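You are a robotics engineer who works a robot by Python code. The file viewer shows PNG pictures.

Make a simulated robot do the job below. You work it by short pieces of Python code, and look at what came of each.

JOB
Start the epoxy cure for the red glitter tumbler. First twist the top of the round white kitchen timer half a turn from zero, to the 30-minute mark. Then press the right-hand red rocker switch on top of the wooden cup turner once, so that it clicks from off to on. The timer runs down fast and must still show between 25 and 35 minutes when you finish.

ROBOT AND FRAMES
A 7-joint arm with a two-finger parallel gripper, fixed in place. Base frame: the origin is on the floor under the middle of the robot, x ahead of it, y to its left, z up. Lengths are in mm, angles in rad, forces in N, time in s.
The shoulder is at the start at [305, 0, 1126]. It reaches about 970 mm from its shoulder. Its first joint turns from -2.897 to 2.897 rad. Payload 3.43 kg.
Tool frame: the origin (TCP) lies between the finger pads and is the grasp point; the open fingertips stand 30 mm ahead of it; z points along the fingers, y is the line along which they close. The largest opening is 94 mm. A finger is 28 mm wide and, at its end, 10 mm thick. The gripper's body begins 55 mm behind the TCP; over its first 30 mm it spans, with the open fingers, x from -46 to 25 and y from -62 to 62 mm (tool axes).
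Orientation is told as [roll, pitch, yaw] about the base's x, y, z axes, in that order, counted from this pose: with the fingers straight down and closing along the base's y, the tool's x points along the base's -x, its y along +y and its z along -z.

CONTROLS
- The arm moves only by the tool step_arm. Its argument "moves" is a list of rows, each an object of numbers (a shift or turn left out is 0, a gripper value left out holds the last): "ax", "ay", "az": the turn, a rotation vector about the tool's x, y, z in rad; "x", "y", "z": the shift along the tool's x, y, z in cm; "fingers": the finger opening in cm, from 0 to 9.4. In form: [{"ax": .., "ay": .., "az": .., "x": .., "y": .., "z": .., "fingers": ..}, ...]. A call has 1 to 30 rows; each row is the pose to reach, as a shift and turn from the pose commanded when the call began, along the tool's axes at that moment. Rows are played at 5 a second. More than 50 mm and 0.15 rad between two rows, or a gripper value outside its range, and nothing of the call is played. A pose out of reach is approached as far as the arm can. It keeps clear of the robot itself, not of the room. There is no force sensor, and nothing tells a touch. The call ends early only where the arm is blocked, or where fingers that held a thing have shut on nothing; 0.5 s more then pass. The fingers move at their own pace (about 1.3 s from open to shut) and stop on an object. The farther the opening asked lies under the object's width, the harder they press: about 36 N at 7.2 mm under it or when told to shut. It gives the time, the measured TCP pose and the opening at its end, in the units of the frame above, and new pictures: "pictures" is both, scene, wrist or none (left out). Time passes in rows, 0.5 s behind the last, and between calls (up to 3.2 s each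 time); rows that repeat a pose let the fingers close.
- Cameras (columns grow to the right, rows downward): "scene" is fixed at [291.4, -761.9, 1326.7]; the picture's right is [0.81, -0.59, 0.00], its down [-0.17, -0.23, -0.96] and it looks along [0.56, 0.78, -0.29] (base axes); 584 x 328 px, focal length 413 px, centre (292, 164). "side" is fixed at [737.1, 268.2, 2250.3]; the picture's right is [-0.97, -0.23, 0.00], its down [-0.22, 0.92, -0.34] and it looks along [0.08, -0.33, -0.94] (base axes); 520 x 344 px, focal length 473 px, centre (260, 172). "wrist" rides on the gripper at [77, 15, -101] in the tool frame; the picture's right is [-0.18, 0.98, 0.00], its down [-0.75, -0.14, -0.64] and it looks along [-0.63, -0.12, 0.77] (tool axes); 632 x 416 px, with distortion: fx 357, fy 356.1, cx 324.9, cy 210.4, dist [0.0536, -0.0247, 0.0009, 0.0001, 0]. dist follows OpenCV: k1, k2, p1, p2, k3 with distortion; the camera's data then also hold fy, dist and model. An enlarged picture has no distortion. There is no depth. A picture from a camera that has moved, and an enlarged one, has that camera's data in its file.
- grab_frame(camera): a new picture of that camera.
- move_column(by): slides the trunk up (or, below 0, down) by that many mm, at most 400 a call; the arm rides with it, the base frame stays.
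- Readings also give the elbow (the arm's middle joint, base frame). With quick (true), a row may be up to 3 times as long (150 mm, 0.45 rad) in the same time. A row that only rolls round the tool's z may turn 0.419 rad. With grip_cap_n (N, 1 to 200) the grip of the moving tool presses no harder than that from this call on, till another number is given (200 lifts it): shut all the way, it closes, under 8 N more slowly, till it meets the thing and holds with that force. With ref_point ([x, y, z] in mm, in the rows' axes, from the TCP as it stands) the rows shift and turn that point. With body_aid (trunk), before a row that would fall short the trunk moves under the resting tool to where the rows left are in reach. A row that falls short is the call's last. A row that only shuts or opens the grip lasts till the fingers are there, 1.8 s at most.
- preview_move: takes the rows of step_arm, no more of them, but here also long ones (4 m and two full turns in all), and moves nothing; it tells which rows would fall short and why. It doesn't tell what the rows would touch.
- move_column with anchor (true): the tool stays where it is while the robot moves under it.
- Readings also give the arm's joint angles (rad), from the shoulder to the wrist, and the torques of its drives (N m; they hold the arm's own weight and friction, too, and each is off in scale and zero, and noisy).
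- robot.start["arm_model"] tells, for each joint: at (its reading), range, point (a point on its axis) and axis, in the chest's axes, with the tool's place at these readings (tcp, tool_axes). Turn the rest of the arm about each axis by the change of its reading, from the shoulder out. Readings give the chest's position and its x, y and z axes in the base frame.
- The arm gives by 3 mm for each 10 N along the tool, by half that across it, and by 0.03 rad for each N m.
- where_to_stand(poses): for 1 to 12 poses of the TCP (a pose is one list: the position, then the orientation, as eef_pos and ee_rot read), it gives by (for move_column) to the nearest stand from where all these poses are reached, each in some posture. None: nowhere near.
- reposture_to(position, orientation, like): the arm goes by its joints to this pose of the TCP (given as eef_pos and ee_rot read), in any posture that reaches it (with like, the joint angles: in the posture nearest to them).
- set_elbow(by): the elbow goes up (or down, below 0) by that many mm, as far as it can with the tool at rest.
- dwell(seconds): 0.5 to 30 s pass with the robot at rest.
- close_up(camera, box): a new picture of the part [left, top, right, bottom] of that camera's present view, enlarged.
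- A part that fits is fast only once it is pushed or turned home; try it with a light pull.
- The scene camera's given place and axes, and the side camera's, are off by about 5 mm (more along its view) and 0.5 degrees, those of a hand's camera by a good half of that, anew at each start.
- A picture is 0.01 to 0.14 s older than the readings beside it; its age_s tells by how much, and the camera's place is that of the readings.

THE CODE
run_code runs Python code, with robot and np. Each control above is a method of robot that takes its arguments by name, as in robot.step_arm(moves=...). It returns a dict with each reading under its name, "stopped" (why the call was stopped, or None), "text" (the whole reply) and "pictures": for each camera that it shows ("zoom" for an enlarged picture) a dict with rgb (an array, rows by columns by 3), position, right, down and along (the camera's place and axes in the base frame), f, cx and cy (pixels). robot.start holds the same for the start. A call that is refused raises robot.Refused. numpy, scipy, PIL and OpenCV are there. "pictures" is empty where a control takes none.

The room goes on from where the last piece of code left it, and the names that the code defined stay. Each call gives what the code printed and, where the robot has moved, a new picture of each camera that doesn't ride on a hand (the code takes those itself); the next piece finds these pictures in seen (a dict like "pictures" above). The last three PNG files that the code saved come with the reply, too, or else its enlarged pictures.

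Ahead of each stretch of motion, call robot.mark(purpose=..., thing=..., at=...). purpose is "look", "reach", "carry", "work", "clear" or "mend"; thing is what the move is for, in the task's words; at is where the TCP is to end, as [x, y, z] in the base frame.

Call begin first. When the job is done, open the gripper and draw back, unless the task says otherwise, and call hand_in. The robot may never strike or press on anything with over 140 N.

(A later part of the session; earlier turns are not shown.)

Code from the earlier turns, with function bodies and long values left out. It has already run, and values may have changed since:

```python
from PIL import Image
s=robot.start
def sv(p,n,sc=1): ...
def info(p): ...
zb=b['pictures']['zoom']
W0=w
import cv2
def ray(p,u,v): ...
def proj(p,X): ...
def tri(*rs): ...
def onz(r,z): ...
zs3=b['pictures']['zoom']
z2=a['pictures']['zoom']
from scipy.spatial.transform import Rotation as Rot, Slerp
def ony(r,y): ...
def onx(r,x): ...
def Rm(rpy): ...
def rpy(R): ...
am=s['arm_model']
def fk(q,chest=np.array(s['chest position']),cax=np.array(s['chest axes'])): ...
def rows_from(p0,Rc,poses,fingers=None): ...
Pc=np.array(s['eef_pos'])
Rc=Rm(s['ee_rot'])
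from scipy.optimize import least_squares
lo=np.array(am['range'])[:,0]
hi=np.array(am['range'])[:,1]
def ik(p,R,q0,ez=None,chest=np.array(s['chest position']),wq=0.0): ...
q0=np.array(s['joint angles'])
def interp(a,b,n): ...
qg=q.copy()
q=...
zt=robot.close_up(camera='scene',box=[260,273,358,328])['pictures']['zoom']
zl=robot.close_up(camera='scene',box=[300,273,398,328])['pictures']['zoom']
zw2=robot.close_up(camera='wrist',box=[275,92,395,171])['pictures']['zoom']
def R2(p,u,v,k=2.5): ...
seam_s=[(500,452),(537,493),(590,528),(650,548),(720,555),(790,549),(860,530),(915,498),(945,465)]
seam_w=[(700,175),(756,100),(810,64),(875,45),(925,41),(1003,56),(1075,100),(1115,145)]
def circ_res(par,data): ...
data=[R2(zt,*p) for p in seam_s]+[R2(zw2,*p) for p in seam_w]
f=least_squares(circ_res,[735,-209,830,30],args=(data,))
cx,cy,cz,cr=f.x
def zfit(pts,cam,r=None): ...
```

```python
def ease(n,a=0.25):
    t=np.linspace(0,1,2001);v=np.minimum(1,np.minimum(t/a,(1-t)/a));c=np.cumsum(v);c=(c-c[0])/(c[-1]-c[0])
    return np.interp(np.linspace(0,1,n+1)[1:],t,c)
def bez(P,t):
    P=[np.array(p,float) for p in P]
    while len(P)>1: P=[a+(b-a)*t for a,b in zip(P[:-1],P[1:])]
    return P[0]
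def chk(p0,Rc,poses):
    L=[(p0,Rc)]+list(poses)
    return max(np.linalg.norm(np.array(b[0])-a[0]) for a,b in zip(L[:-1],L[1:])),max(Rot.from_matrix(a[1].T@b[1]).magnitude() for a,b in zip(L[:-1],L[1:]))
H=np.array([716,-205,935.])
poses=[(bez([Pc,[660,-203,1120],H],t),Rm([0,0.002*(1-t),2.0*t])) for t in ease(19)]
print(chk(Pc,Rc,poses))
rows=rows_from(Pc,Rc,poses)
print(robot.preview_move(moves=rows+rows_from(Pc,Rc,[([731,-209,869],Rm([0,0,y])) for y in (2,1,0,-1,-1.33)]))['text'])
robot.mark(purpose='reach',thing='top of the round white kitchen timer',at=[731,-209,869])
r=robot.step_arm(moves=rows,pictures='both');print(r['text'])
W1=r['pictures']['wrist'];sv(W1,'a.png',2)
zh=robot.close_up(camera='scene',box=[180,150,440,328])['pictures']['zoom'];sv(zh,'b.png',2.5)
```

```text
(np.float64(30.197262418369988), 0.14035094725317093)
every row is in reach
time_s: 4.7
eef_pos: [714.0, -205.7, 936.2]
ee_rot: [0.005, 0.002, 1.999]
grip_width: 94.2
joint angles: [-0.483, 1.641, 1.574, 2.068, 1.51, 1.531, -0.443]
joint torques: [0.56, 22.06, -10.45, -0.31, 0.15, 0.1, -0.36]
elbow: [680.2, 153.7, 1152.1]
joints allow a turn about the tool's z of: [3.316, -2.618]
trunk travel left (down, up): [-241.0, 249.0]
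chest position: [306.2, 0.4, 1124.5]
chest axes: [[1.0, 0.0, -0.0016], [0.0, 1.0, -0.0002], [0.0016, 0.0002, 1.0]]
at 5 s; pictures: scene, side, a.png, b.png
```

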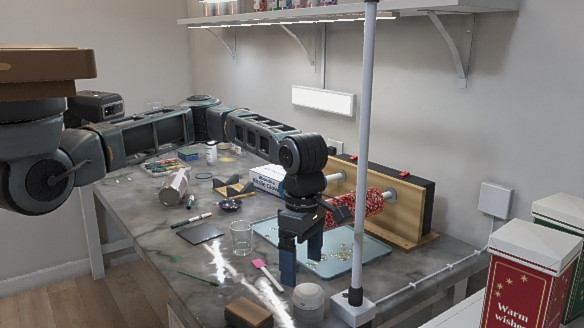

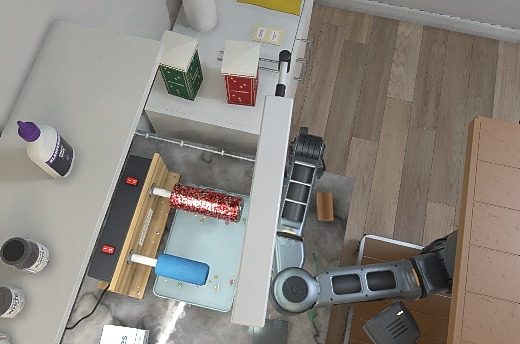

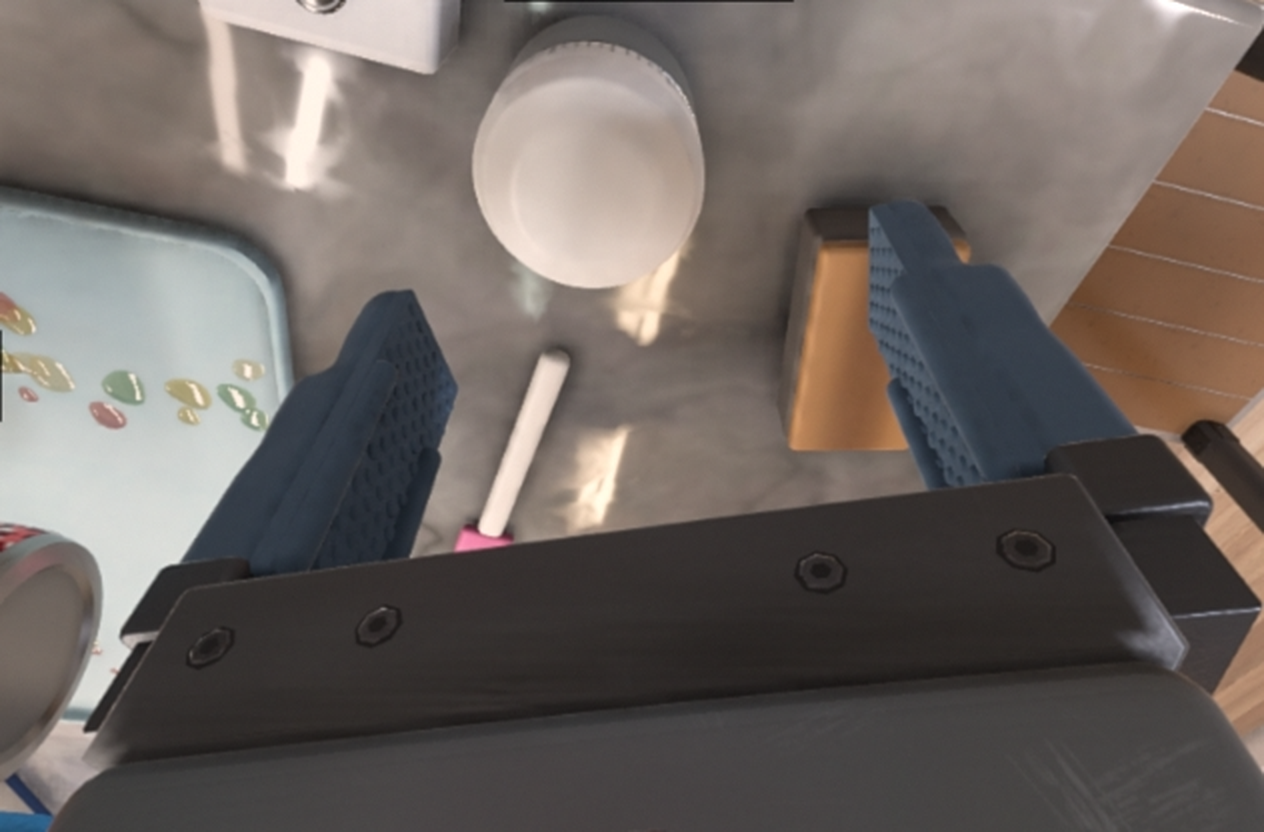

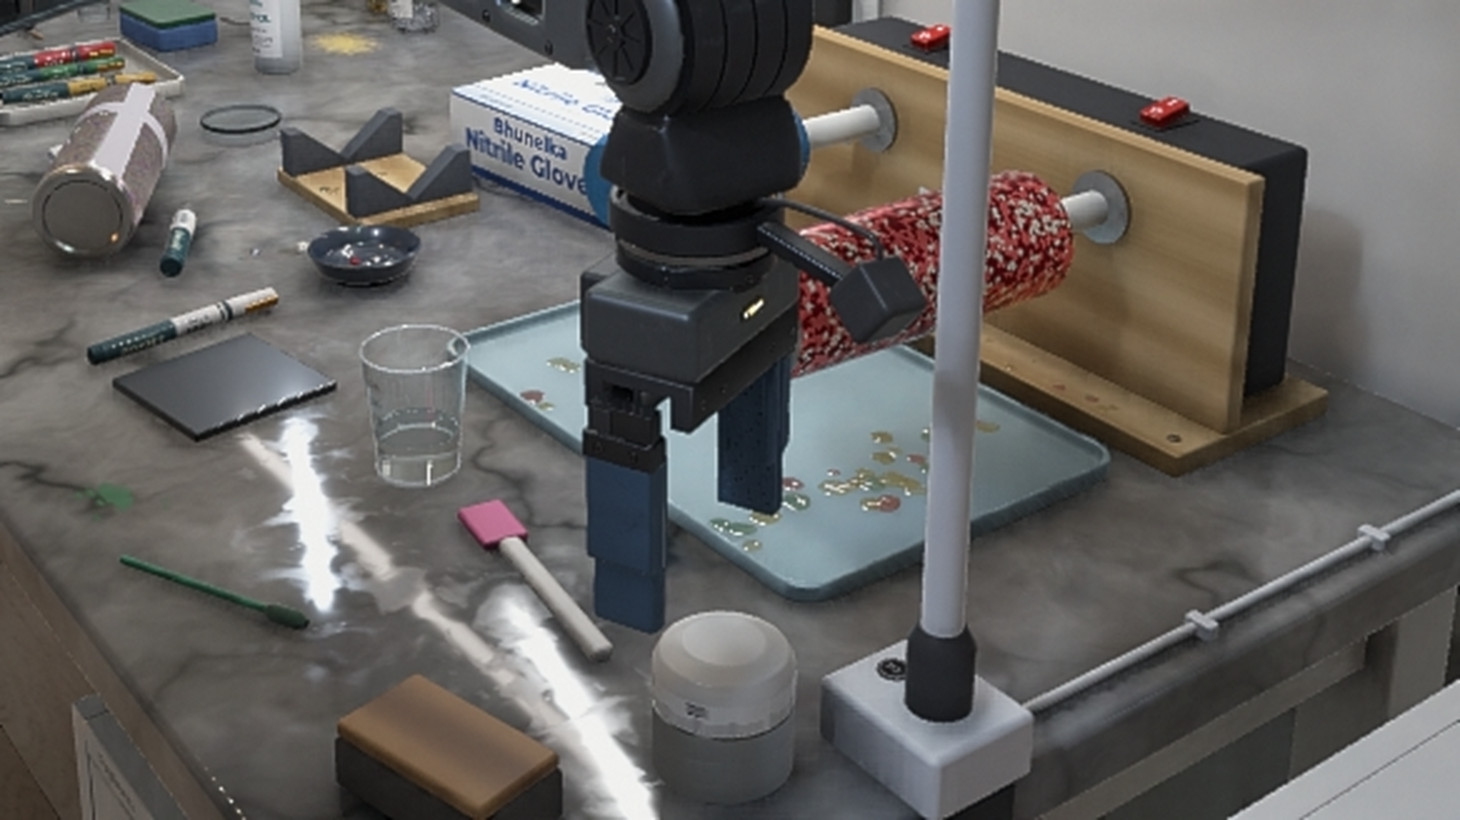

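```python
r1=r;P1=np.array(r['eef_pos']);R1=Rm(r['ee_rot'])
def overlay(p,pts,name,sc=2.5,col=(0,255,0)):
    im=cv2.resize(np.asarray(p['rgb']).astype('uint8'),None,fx=sc,fy=sc,interpolation=cv2.INTER_CUBIC).copy()
    for u,v in proj(p,pts)*sc:
        if abs(u)<1e4 and abs(v)<1e4: cv2.circle(im,(int(round(u)),int(round(v))),2,col,-1)
    Image.fromarray(im).save(name)
def circ(x,y,z,r,n=36): 
    a=np.linspace(0,2*np.pi,n,endpoint=False);return np.c_[x+r*np.cos(a),y+r*np.sin(a),np.full(n,z)]
def tips(P,R,g): return np.array([P+R@np.array([sx*14,sy*(g/2+t),30]) for sx in(-1,1) for sy in(-1,1) for t in (0,10)])
pts=np.r_[tips(P1,R1,94.2),circ(cx,cy,835.3,30.5),circ(cx,cy,802,30),circ(cx,cy,857.8,27.8)]
zf=robot.close_up(camera='scene',box=[250,240,350,296])['pictures']['zoom'];overlay(zf,pts,'a.png')
zw3=robot.close_up(camera='wrist',box=[180,0,410,151])['pictures']['zoom'];overlay(zw3,pts,'b.png')
zw4=robot.close_up(camera='wrist',box=[160,40,500,264])['pictures']['zoom'];overlay(zw4,pts,'c.png')
print(proj(zf,tips(P1,R1,94.2))*2.5);print(proj(zw4,tips(P1,R1,94.2))*2.5)
```

```text
[[ 816.97782473  268.08276665]
 [ 850.33223762  237.08055209]
 [ 466.66152147  593.69429027]
 [ 425.15037033  632.27801888]
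 [ 998.89958342  318.93589402]
 [1030.95917958  286.9260974 ]
 [ 661.56169234  655.7497838 ]
 [ 621.51314776  695.73611928]]
[[ 330.02954811  717.77161823]
 [ 235.11372591  732.26564205]
 [1295.33693858  570.36533771]
 [1406.03435016  553.46140237]
 [ 220.07468116  472.3662946 ]
 [ 114.76458552  490.52382648]
 [1301.31223848  285.9396724 ]
 [1426.50588876  264.35382461]]
at 5 s; pictures: a.png, b.png, c.png
```

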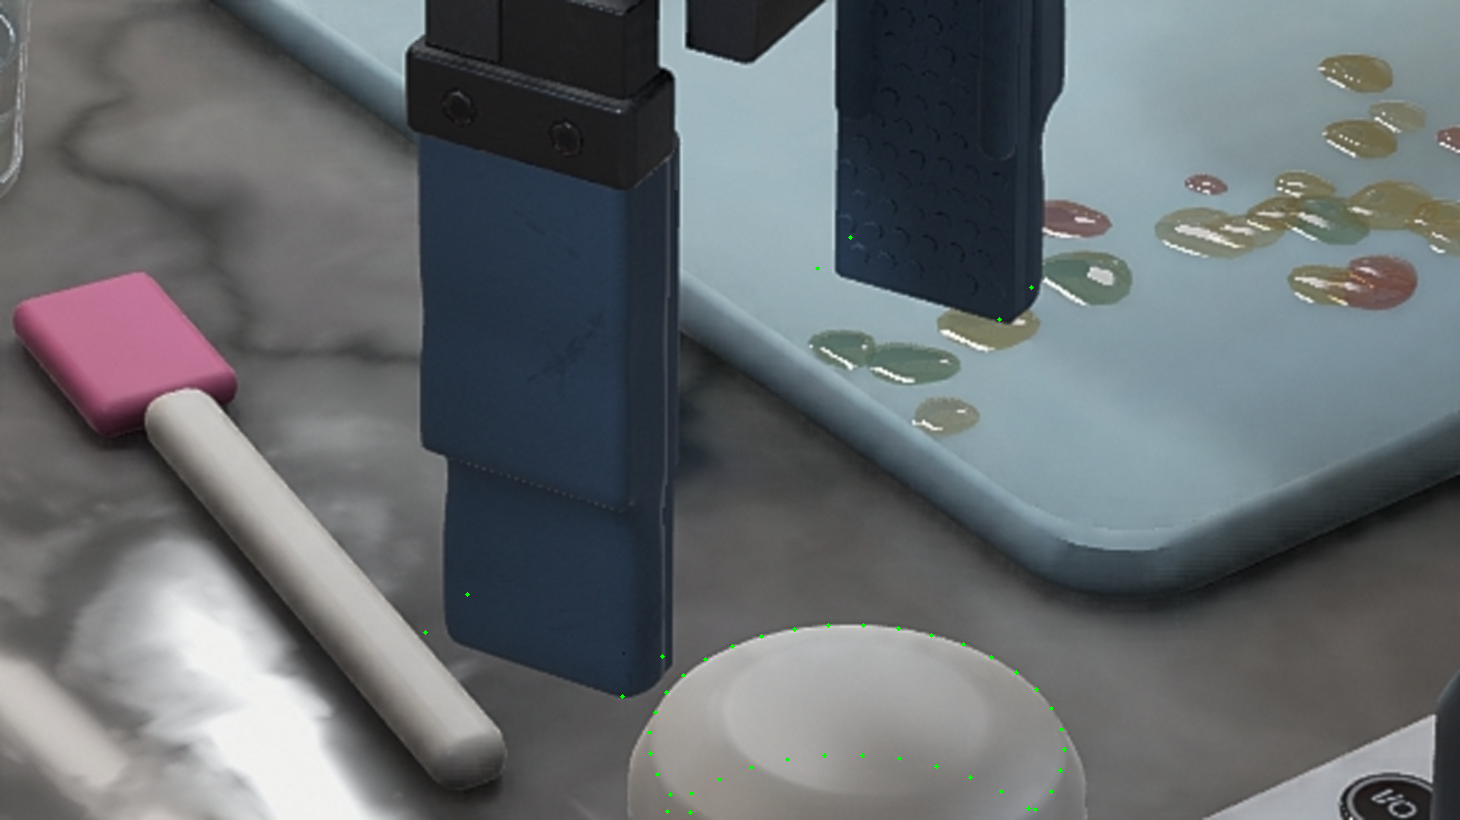

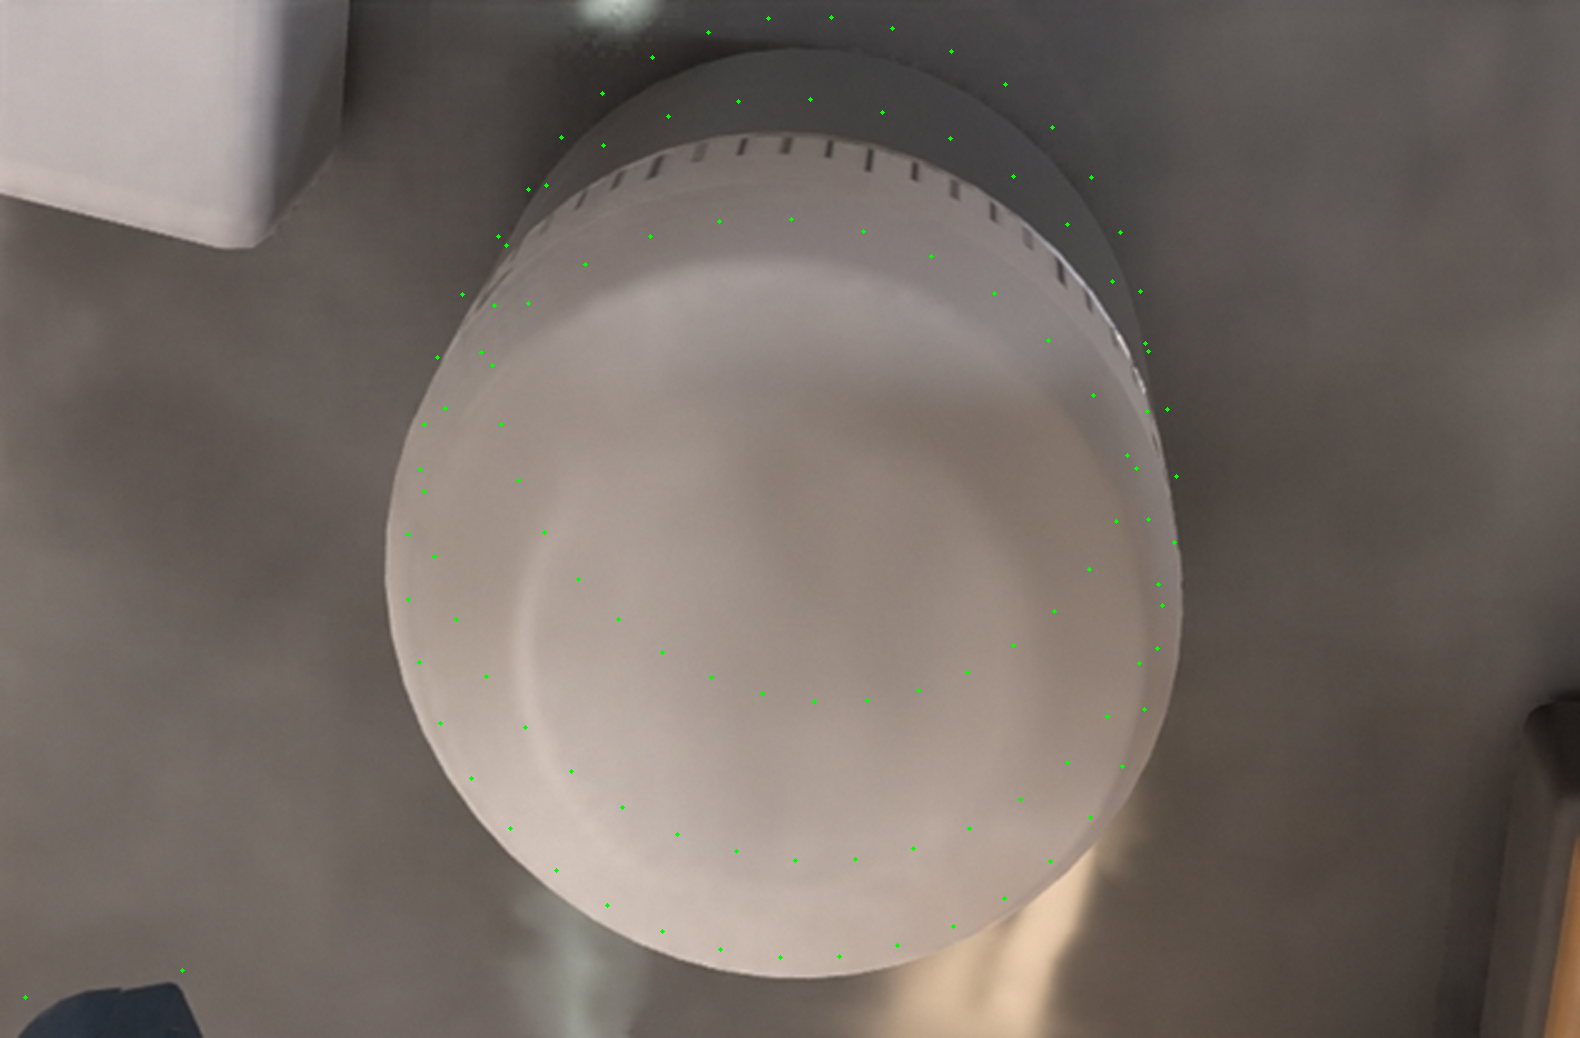

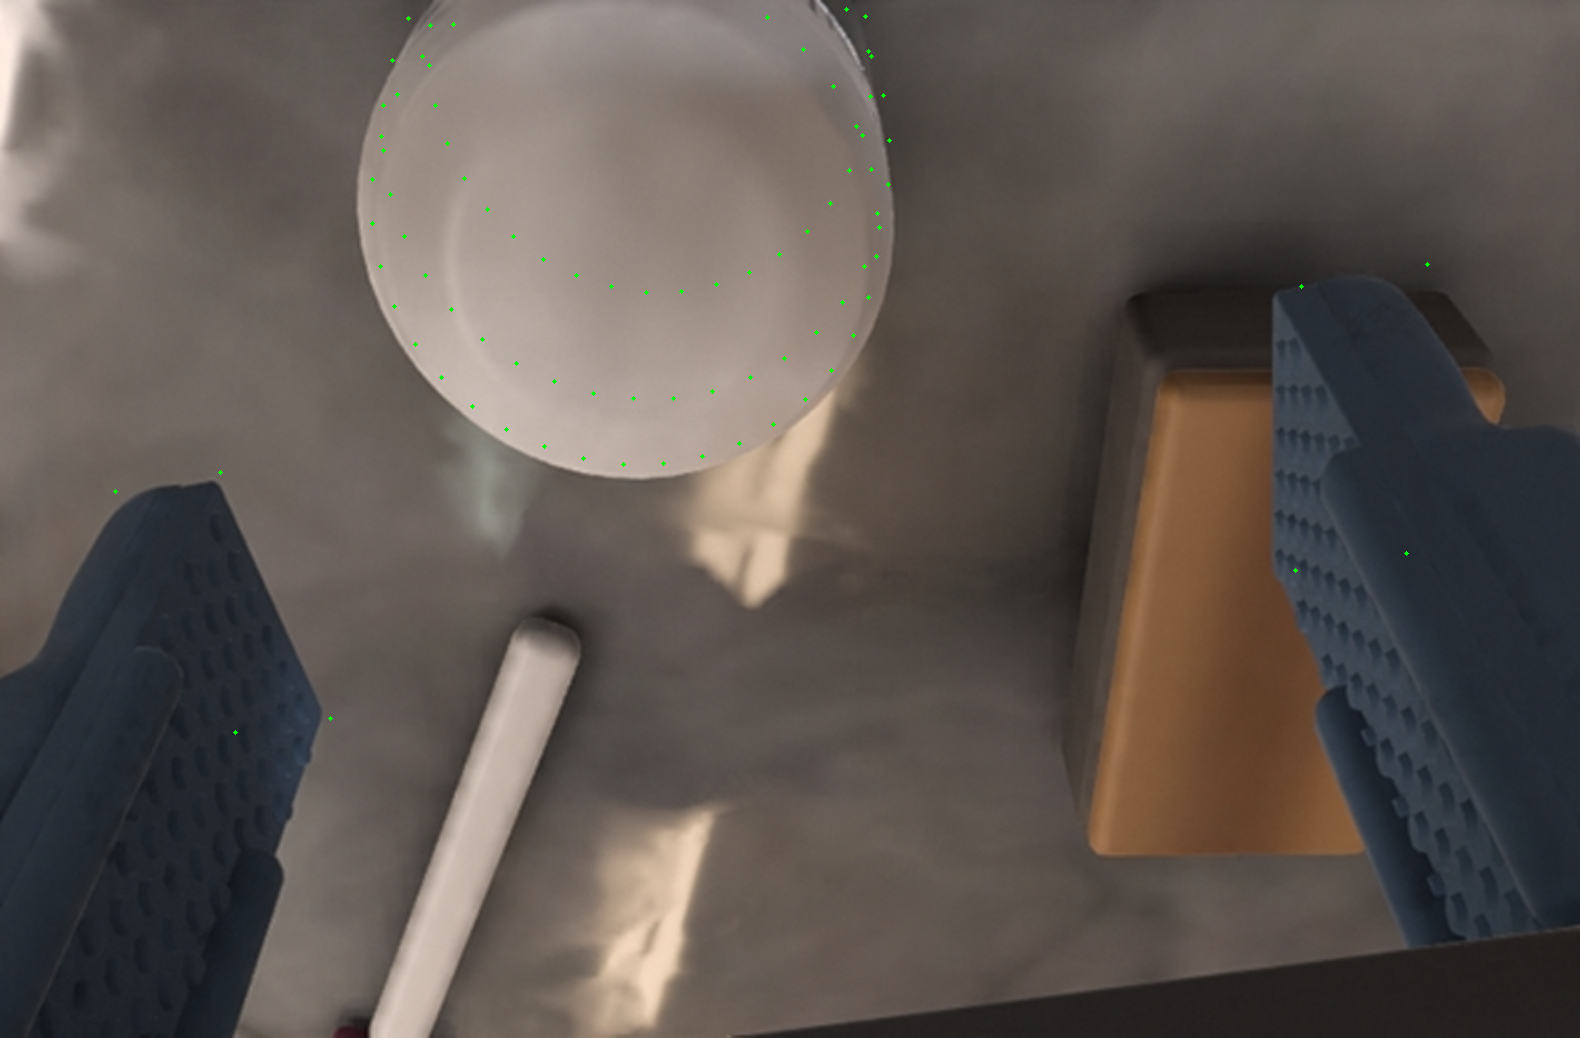

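```python
zA=robot.close_up(camera='side',box=[270,160,357,232])['pictures']['zoom'];sv(zA,'a.png',2.5)
zB=robot.close_up(camera='side',box=[105,155,192,212])['pictures']['zoom'];sv(zB,'b.png',2.5)
zC=robot.close_up(camera='scene',box=[330,160,490,255])['pictures']['zoom'];sv(zC,'c.png',2.5)
```

```text
at 5 s; pictures: a.png, b.png, c.png
```

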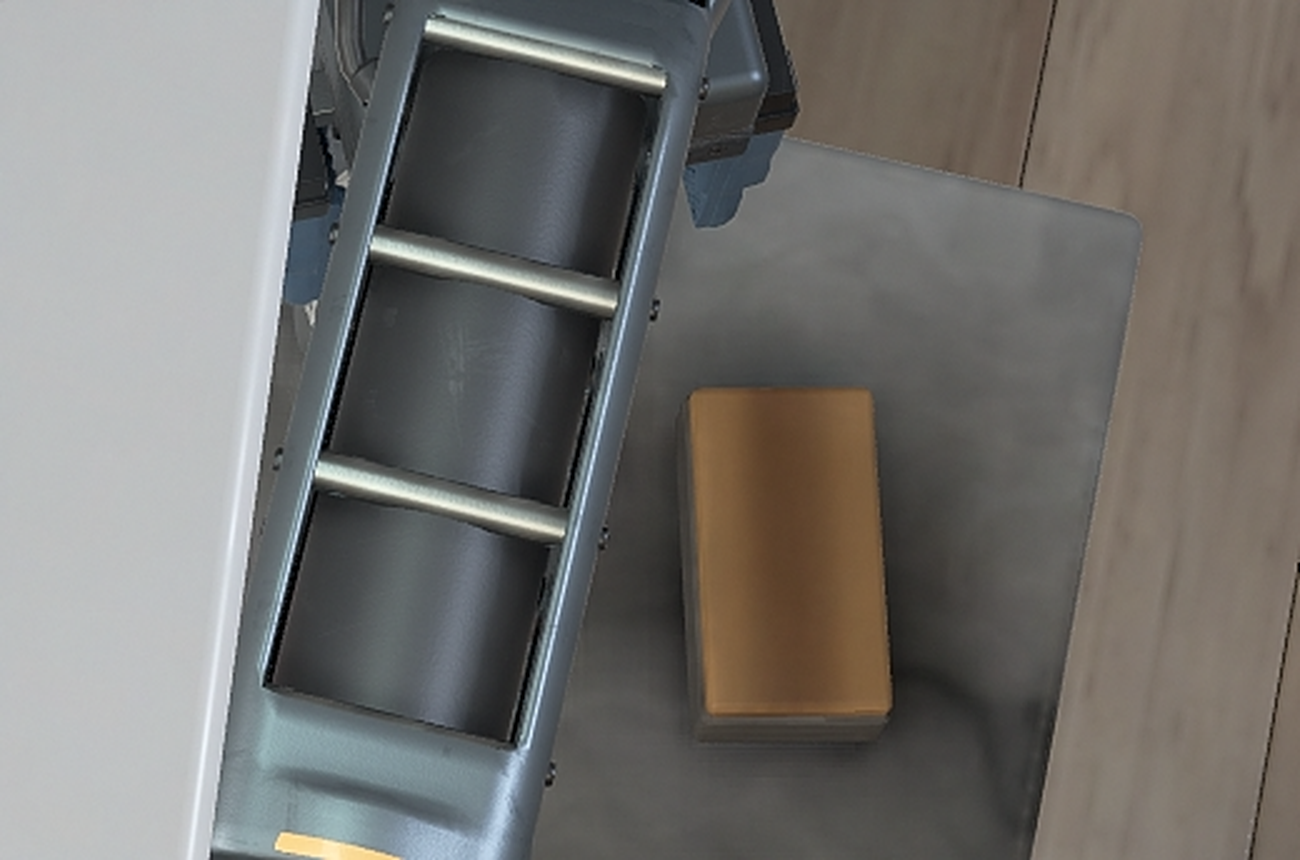

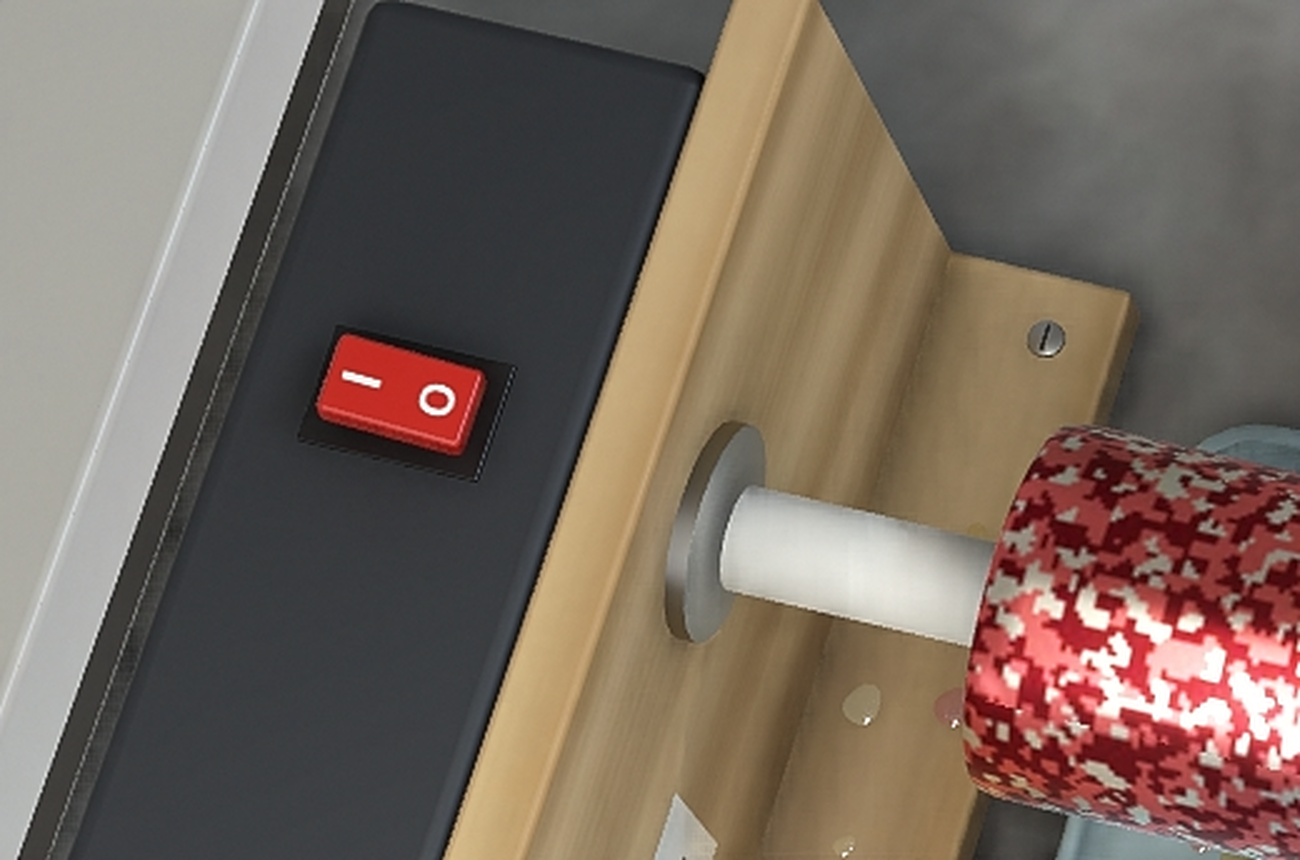

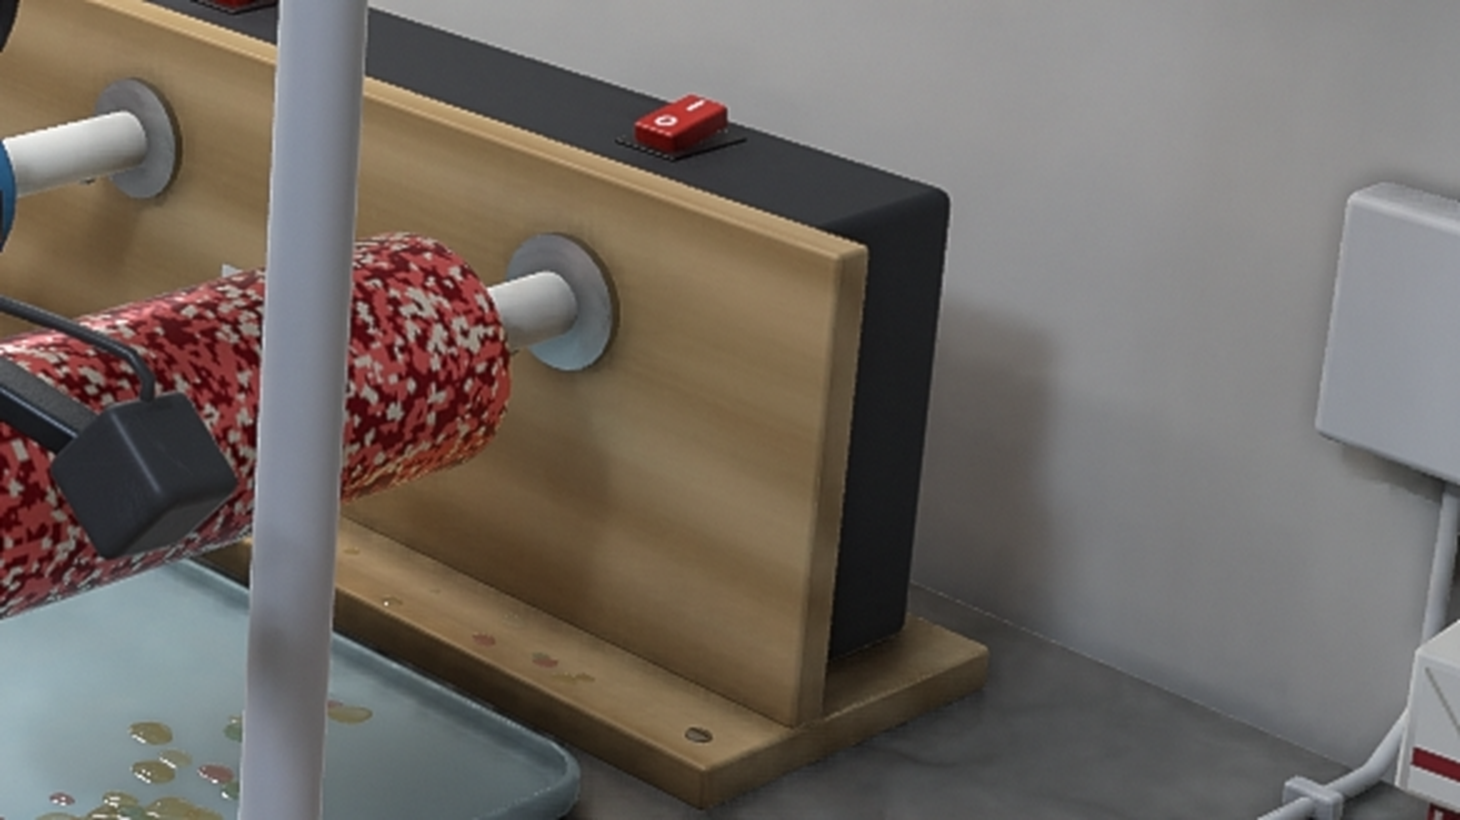

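```python
zD=robot.close_up(camera='scene',box=[205,273,303,328])['pictures']['zoom'];sv(zD,'a.png',2.5)
zE=robot.close_up(camera='scene',box=[315,140,413,195])['pictures']['zoom'];sv(zE,'b.png',2.5)
sv(W0,'c.png',2.5)
```

```text
at 5 s; pictures: a.png, b.png, c.png
```

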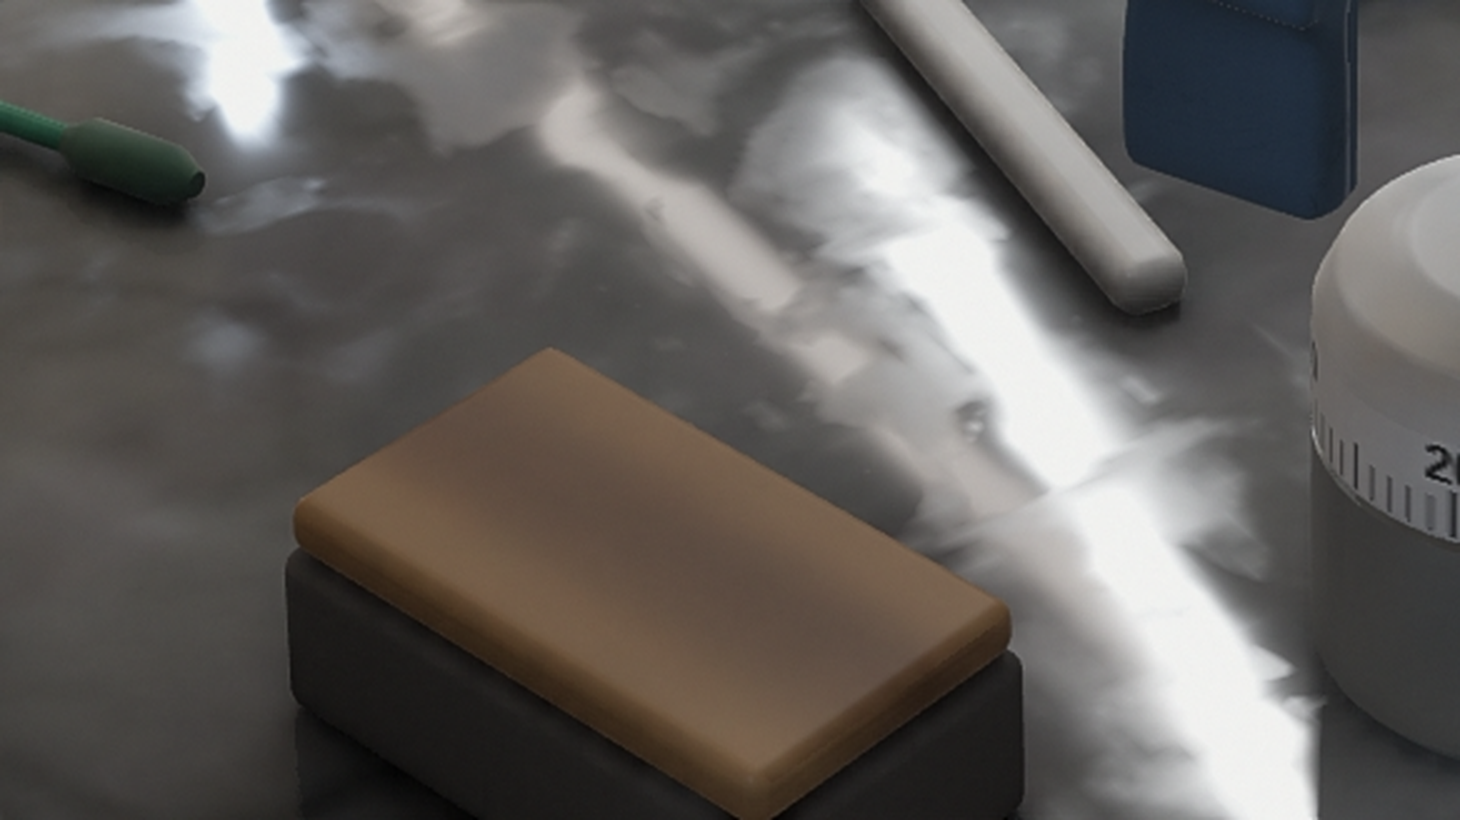

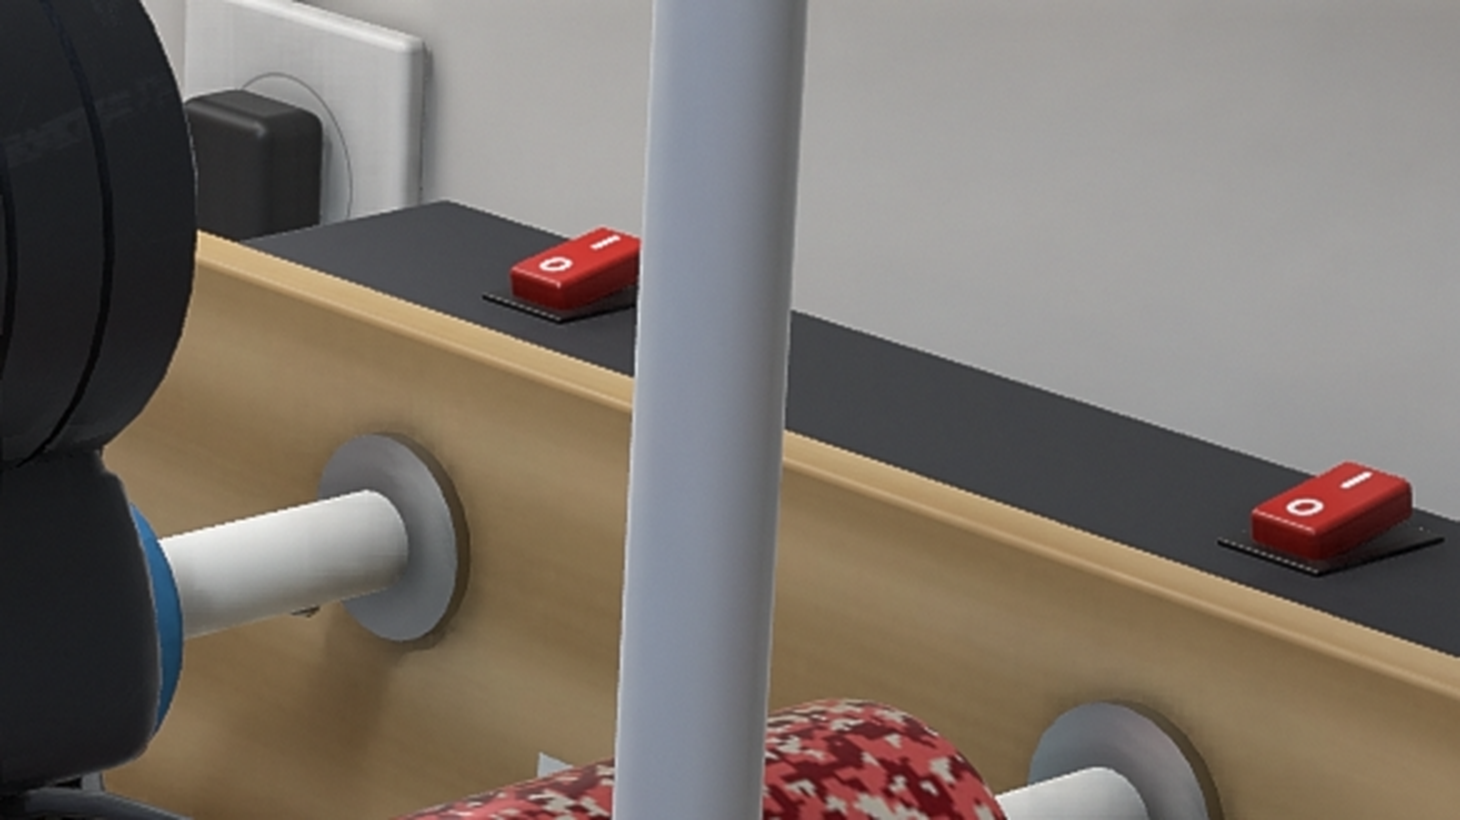

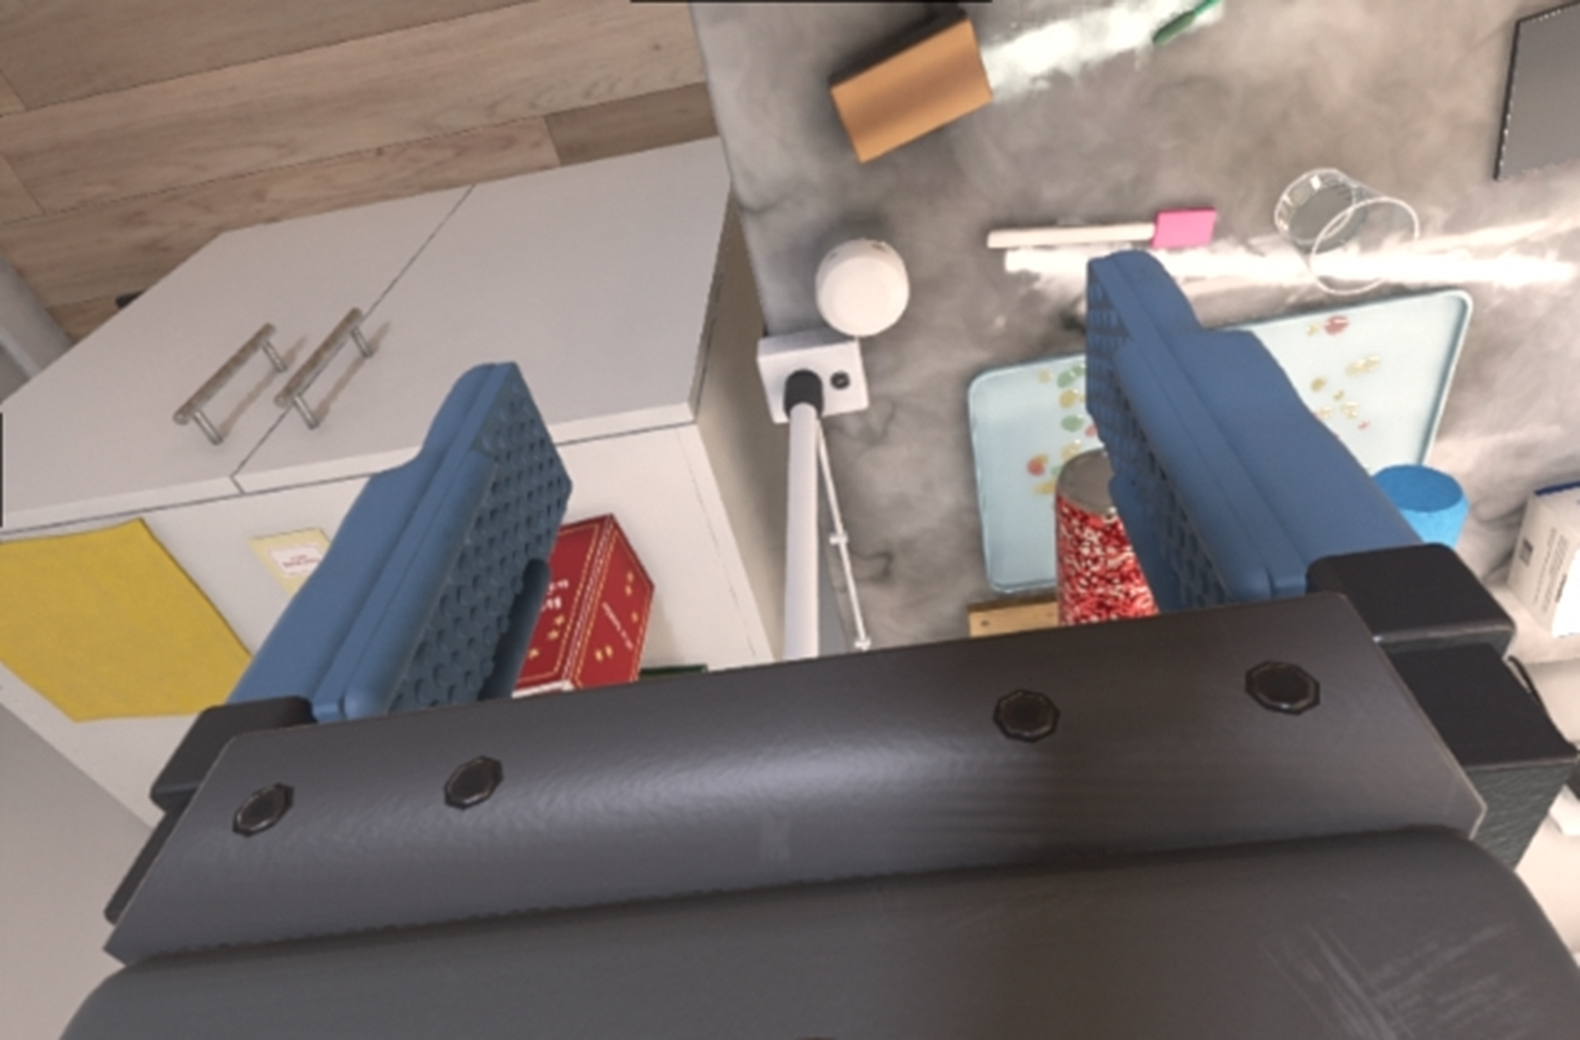

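```python
# obs: (name, pic, cam, poseidx, u, v, sigma_px in the picture's pixels)
POSES=[(Pc.copy(),Rc.copy()),(P1,R1)]
OBS=[]
def ob(n,p,cam,pi,u,v,k=2.5,sg=3): OBS.append((n,p,cam,pi,u/k,v/k,sg/k))
ob('t20',zt,'S',0,636,538);ob('t20',zw2,'W',0,756,103)
ob('t15',zt,'S',0,537,487);ob('t15',zw2,'W',0,875,50)
ob('t30',zt,'S',0,874,521);ob('t30',zw3,'W',1,870,150)
ob('t25',zt,'S',0,757,549);ob('t25',zw3,'W',1,1060,258)
ob('btn',zl,'S',0,676,327);ob('btn',zw2,'W',0,805,792)
ob('c1',zl,'S',0,812,635,sg=8);ob('c1',zw2,'W',0,388,677,sg=8)
ob('c2',zl,'S',0,460,365,sg=8);ob('c2',zw2,'W',0,880,595,sg=8);ob('c2',zw3,'W',1,238,222,sg=14)
ob('c3',zl,'S',0,1115,478,sg=8);ob('c3',zw2,'W',0,465,997,sg=8)
ob('post',zl,'S',0,837,187,sg=8);ob('post',zw2,'W',0,608,975,sg=8)
ob('screw',zC,'S',1,698,735,sg=2);ob('screw',zB,'D',1,1046,338,sg=2);ob('screw',W0,'W',0,986,623,sg=1.5)
ob('I',zE,'S',1,1356,480,sg=2);ob('I',zB,'D',1,361.5,379.5,sg=2)
ob('O',zE,'S',1,1304.5,506.5,sg=2);ob('O',zB,'D',1,437,400,sg=2)
ob('IL',zE,'S',1,605,243,sg=2);ob('IL',zs3,'D',0,303,247.5,1.5,2)
ob('OL',zE,'S',1,555.5,264.5,sg=2);ob('OL',zs3,'D',0,367.5,264,1.5,2)
ob('bz1',zE,'S',1,1217,541);ob('bz1',zB,'D',1,477,479)
ob('bz2',zE,'S',1,1318,572);ob('bz2',zB,'D',1,516,366)
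ob('bz3',zE,'S',1,1444,537);ob('bz3',zB,'D',1,337,325)
for n,a,b,c,d in [('b1',(1005,603),(692,390),(862,162),(1160,380)),('b2',(551,349),(706,711),(992,97),(1095,853)),('b3',(298,503),(890,711),(967,19),None),('b4',(757,775),(871,391),(832,90),(1500,378))]:
    ob(n,zD,'S',1,*a,sg=7);ob(n,zA,'D',1,*b,sg=4);ob(n,W0,'W',0,*c,sg=2)
    if d: ob(n,zw4,'W',1,*d,sg=8)
ob('dr1',zf,'S',1,946,415,sg=4);ob('dr1',W1,'W',1,248,370,2,2);ob('dr1',W0,'W',0,1045,376,sg=2)
ob('dr2',zf,'S',1,1090,278,sg=6);ob('dr2',W1,'W',1,124,387,2,2);ob('dr2',W0,'W',0,1072,423,sg=2)
ob('dr3',zf,'S',1,1206,184,sg=4);ob('dr3',W1,'W',1,28,394,2,2)
ob('ttop',zb,'D',0,263.5,152,1,2);ob('ttop',zt,'S',0,726,236,sg=5);ob('ttop',zw2,'W',0,915,367,sg=8)
# fingertip inner corners (sx,sy)
FO=[((-1,-1),zw4,'W',1,322,712,6),((1,-1),zw4,'W',1,218,480,6),((1,1),zw4,'W',1,1273,291,6),((-1,1),zw4,'W',1,1274,568,8),
    ((-1,-1),zf,'S',1,836,274,4),((1,-1),zf,'S',1,1011,324,4),((1,1),zf,'S',1,672,662,5),
    ((-1,1),z2,'S',0,539*1.25,556*1.25,5),((1,1),z2,'S',0,416*1.25,562*1.25,7)]
FO=[f+(94.2,) for f in FO]
CO=[(zt,'S',0,u/2.5,v/2.5) for u,v in seam_s]+[(zw2,'W',0,u/2.5,v/2.5) for u,v in seam_w]+[(zw3,'W',1,u/2.5,v/2.5) for u,v in [(545,218),(620,168),(700,140),(790,133),(870,146),(955,177),(1030,227),(1090,288),(1135,360)]]
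def corr(p,cam,pi,C,DP):
    q=dict(p);A=np.array([p['right'],p['down'],p['along']],float).T
    c=C['SDW'.index(cam)]
    pos=np.array(p['position'],float)+A@c[:3];A=A@Rot.from_rotvec(c[3:]).as_matrix()
    if cam=='W' and pi is not None:
        dR=Rot.from_rotvec(DP[pi][3:]).as_matrix();P=POSES[pi][0]
        pos=P+DP[pi][:3]+dR@(pos-P);A=dR@A
    q['position']=pos;q['right'],q['down'],q['along']=A.T
    return q
def BA():
    names=sorted({o[0] for o in OBS});nP=len(POSES)
    X0=np.array([tri(*[ray(o[1],o[4],o[5]) for o in OBS if o[0]==n])[0] for n in names])
    def unp(x): return x[:18].reshape(3,6),x[18:18+6*nP].reshape(nP,6),x[18+6*nP:25+6*nP],x[25+6*nP:].reshape(-1,3)
    def f(x):
        C,DP,E,X=unp(x);res=[]
        for n,p,cam,pi,u,v,sg in OBS: res+=list((proj(corr(p,cam,pi,C,DP),X[names.index(n)])[0]-[u,v])/sg)
        for (sx,sy),p,cam,pi,u,v,sg,g in FO:
            P,R=POSES[pi];Q=P+DP[pi][:3]+Rot.from_rotvec(DP[pi][3:]).as_matrix()@R@np.array([sx*E[4],sy*(g/2+E[5]),30+E[6]])
            res+=list((proj(corr(p,cam,pi,C,DP),Q)[0]*2.5-[u,v])/sg)
        res+=list(np.array(circ_res(E[:4],[ray(corr(p,cam,pi,C,DP),u,v) for p,cam,pi,u,v in CO]))/0.5)
        res+=list((X[names.index('ttop')][:2]-E[:2])/0.3)
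        for a,b in [('I','IL'),('O','OL'),('bz1','bz2'),('bz1','bz3'),('b1','b2'),('b1','b3'),('b1','b4')]: res.append((X[names.index(a)][2]-X[names.index(b)][2])/0.3)
        res+=[(E[4]-13.5)/0.7,E[5]/0.7,E[6]/0.5]
        for i,kk in enumerate([1,1,0.55]): res+=list(C[i]/(kk*np.array([3,3,6,.006,.006,.006])))
        res+=list((DP/np.array([.6,.6,.6,.002,.002,.002])).ravel())
        return np.array(res)
    x0=np.r_[np.zeros(18+6*nP),cx,cy,cz,cr,13.5,0,0,X0.ravel()]
    g=least_squares(f,x0,x_scale='jac',loss='soft_l1',f_scale=2)
    sd=np.sqrt(np.diag(np.linalg.inv(g.jac.T@g.jac)))
    C,DP,E,X=unp(g.x);sC,sDP,sE,sX=unp(sd)
    np.set_printoptions(suppress=True,linewidth=160)
    print('rms',np.sqrt(np.mean(g.fun**2)),'max',np.abs(g.fun).max(),np.abs(g.fun).argmax());print(C.round(4));print(DP.round(4));print(E.round(2),sE.round(2))
    for n,a,b in zip(names,X,sX): print(n,a.round(1),b.round(1))
    return C,DP,E,dict(zip(names,X))
C,DP,E,PT=BA()
```

```text
rms 0.4247983912476704 max 1.6696302645027206 181
[[ 1.0376 -5.0089 -5.1739 -0.0035 -0.0043 -0.0028]
 [ 1.6085  0.2497  0.3993 -0.0034  0.0062 -0.0008]
 [ 1.3734  0.6178 -3.7699  0.0003 -0.0011  0.0026]]
[[-0.2298  0.0215 -0.3552 -0.0001  0.0008 -0.0007]
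 [ 0.2618  0.0104  0.1891  0.0005  0.0001 -0.0003]]
[ 729.84 -207.82  835.57   30.93   13.66    0.33    0.2 ] [0.68 0.7  1.06 0.27 0.24 0.36 0.5 ]
I [1185.8  -58.9  979.5] [1.8 1.7 1.6]
IL [1185.8  141.1  979.6] [1.9 1.9 1.7]
O [1171.5  -59.   977.1] [1.7 1.6 1.6]
OL [1171.4  141.   977.2] [1.8 1.9 1.6]
b1 [ 653.3 -195.2  830.4] [0.9 1.  1.2]
b2 [ 632.1 -112.   830.4] [0.9 1.  1.2]
b3 [ 587.5 -123.3  830.4] [0.9 1.1 1.2]
b4 [ 608.7 -206.4  830.5] [0.9 1.  1.2]
btn [ 804.6 -234.4  833.7] [1.  0.9 1.3]
bz1 [1161.7  -47.6  969.2] [1.7 1.6 1.6]
bz2 [1161.8  -71.1  969.3] [1.7 1.6 1.6]
bz3 [1197.6  -70.9  969.2] [1.8 1.7 1.6]
c1 [ 778.2 -288.9  828.9] [1.5 1.2 1.9]
c2 [ 778.  -219.8  829.8] [1.2 1.1 1.9]
c3 [ 831.9 -289.7  830.2] [1.7 1.3 2. ]
dr1 [847.6 -80.7 804.7] [1.5 1.8 2. ]
dr2 [896.  -60.  804.5] [1.9 2.1 2.4]
dr3 [932.3 -48.6 805.9] [4.7 5.4 4.6]
post [ 805.7 -262.7  870.5] [1.6 1.2 1.9]
screw [1104.5 -144.2  815.6] [1.6 1.4 1.7]
t15 [ 699.3 -207.5  836.1] [0.8 0.8 1.2]
t20 [ 703.4 -223.5  836. ] [0.8 0.8 1.2]
t25 [ 714.6 -234.6  836.3] [0.7 0.7 1.1]
t30 [ 730.4 -238.6  836.2] [0.7 0.7 1.2]
ttop [ 729.9 -208.   862.6] [0.7 0.7 1.2]
at 5 s; pictures: none, as the robot has not moved
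```

```python
G=np.array([729.8,-207.8,870.5]);Y0=2.05
Rg=Rm([0,0,Y0]);sl=Slerp([0,1],Rot.from_matrix([R1,Rg]))
poses=[(bez([P1,[G[0],G[1],922],[G[0],G[1],900],G],t),sl(min(1,t)).as_matrix()) for t in ease(7,0.35)]
robot.mark(purpose='reach',thing='top of the round white kitchen timer',at=G.tolist())
r=robot.step_arm(moves=rows_from(P1,R1,poses,[8.0]*7),pictures='wrist');print(r['text'])
P2=np.array(r['eef_pos']);R2m=Rm(r['ee_rot']);g2=r['grip_width']
pts=np.r_[tips(P2,R2m,g2),circ(*E[:4]),circ(E[0],E[1],802,30.4),circ(E[0],E[1],858,28.2)]
zf2=robot.close_up(camera='scene',box=[250,260,370,328])['pictures']['zoom'];overlay(corr(zf2,'S',None,C,DP),pts,'a.png')
zw5=robot.close_up(camera='wrist',box=[160,40,500,264])['pictures']['zoom'];overlay(corr(zw5,'W',None,C,DP),pts,'b.png')
```

```text
time_s: 6.4
eef_pos: [731.6, -207.2, 870.4]
ee_rot: [-0.004, 0.005, 2.049]
grip_width: 80.1
joint angles: [-0.466, 1.562, 1.691, 2.014, 1.635, 1.464, -0.459]
joint torques: [0.09, 22.44, -10.56, 0.56, 0.24, -0.06, -0.35]
elbow: [682.5, 147.1, 1114.8]
joints allow a turn about the tool's z of: [3.316, -2.618]
trunk travel left (down, up): [-241.0, 249.0]
chest position: [306.2, 0.4, 1124.5]
chest axes: [[1.0, 0.0, -0.0016], [0.0, 1.0, -0.0002], [0.0016, 0.0002, 1.0]]
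at 6 s; pictures: scene, side, a.png, b.png
```

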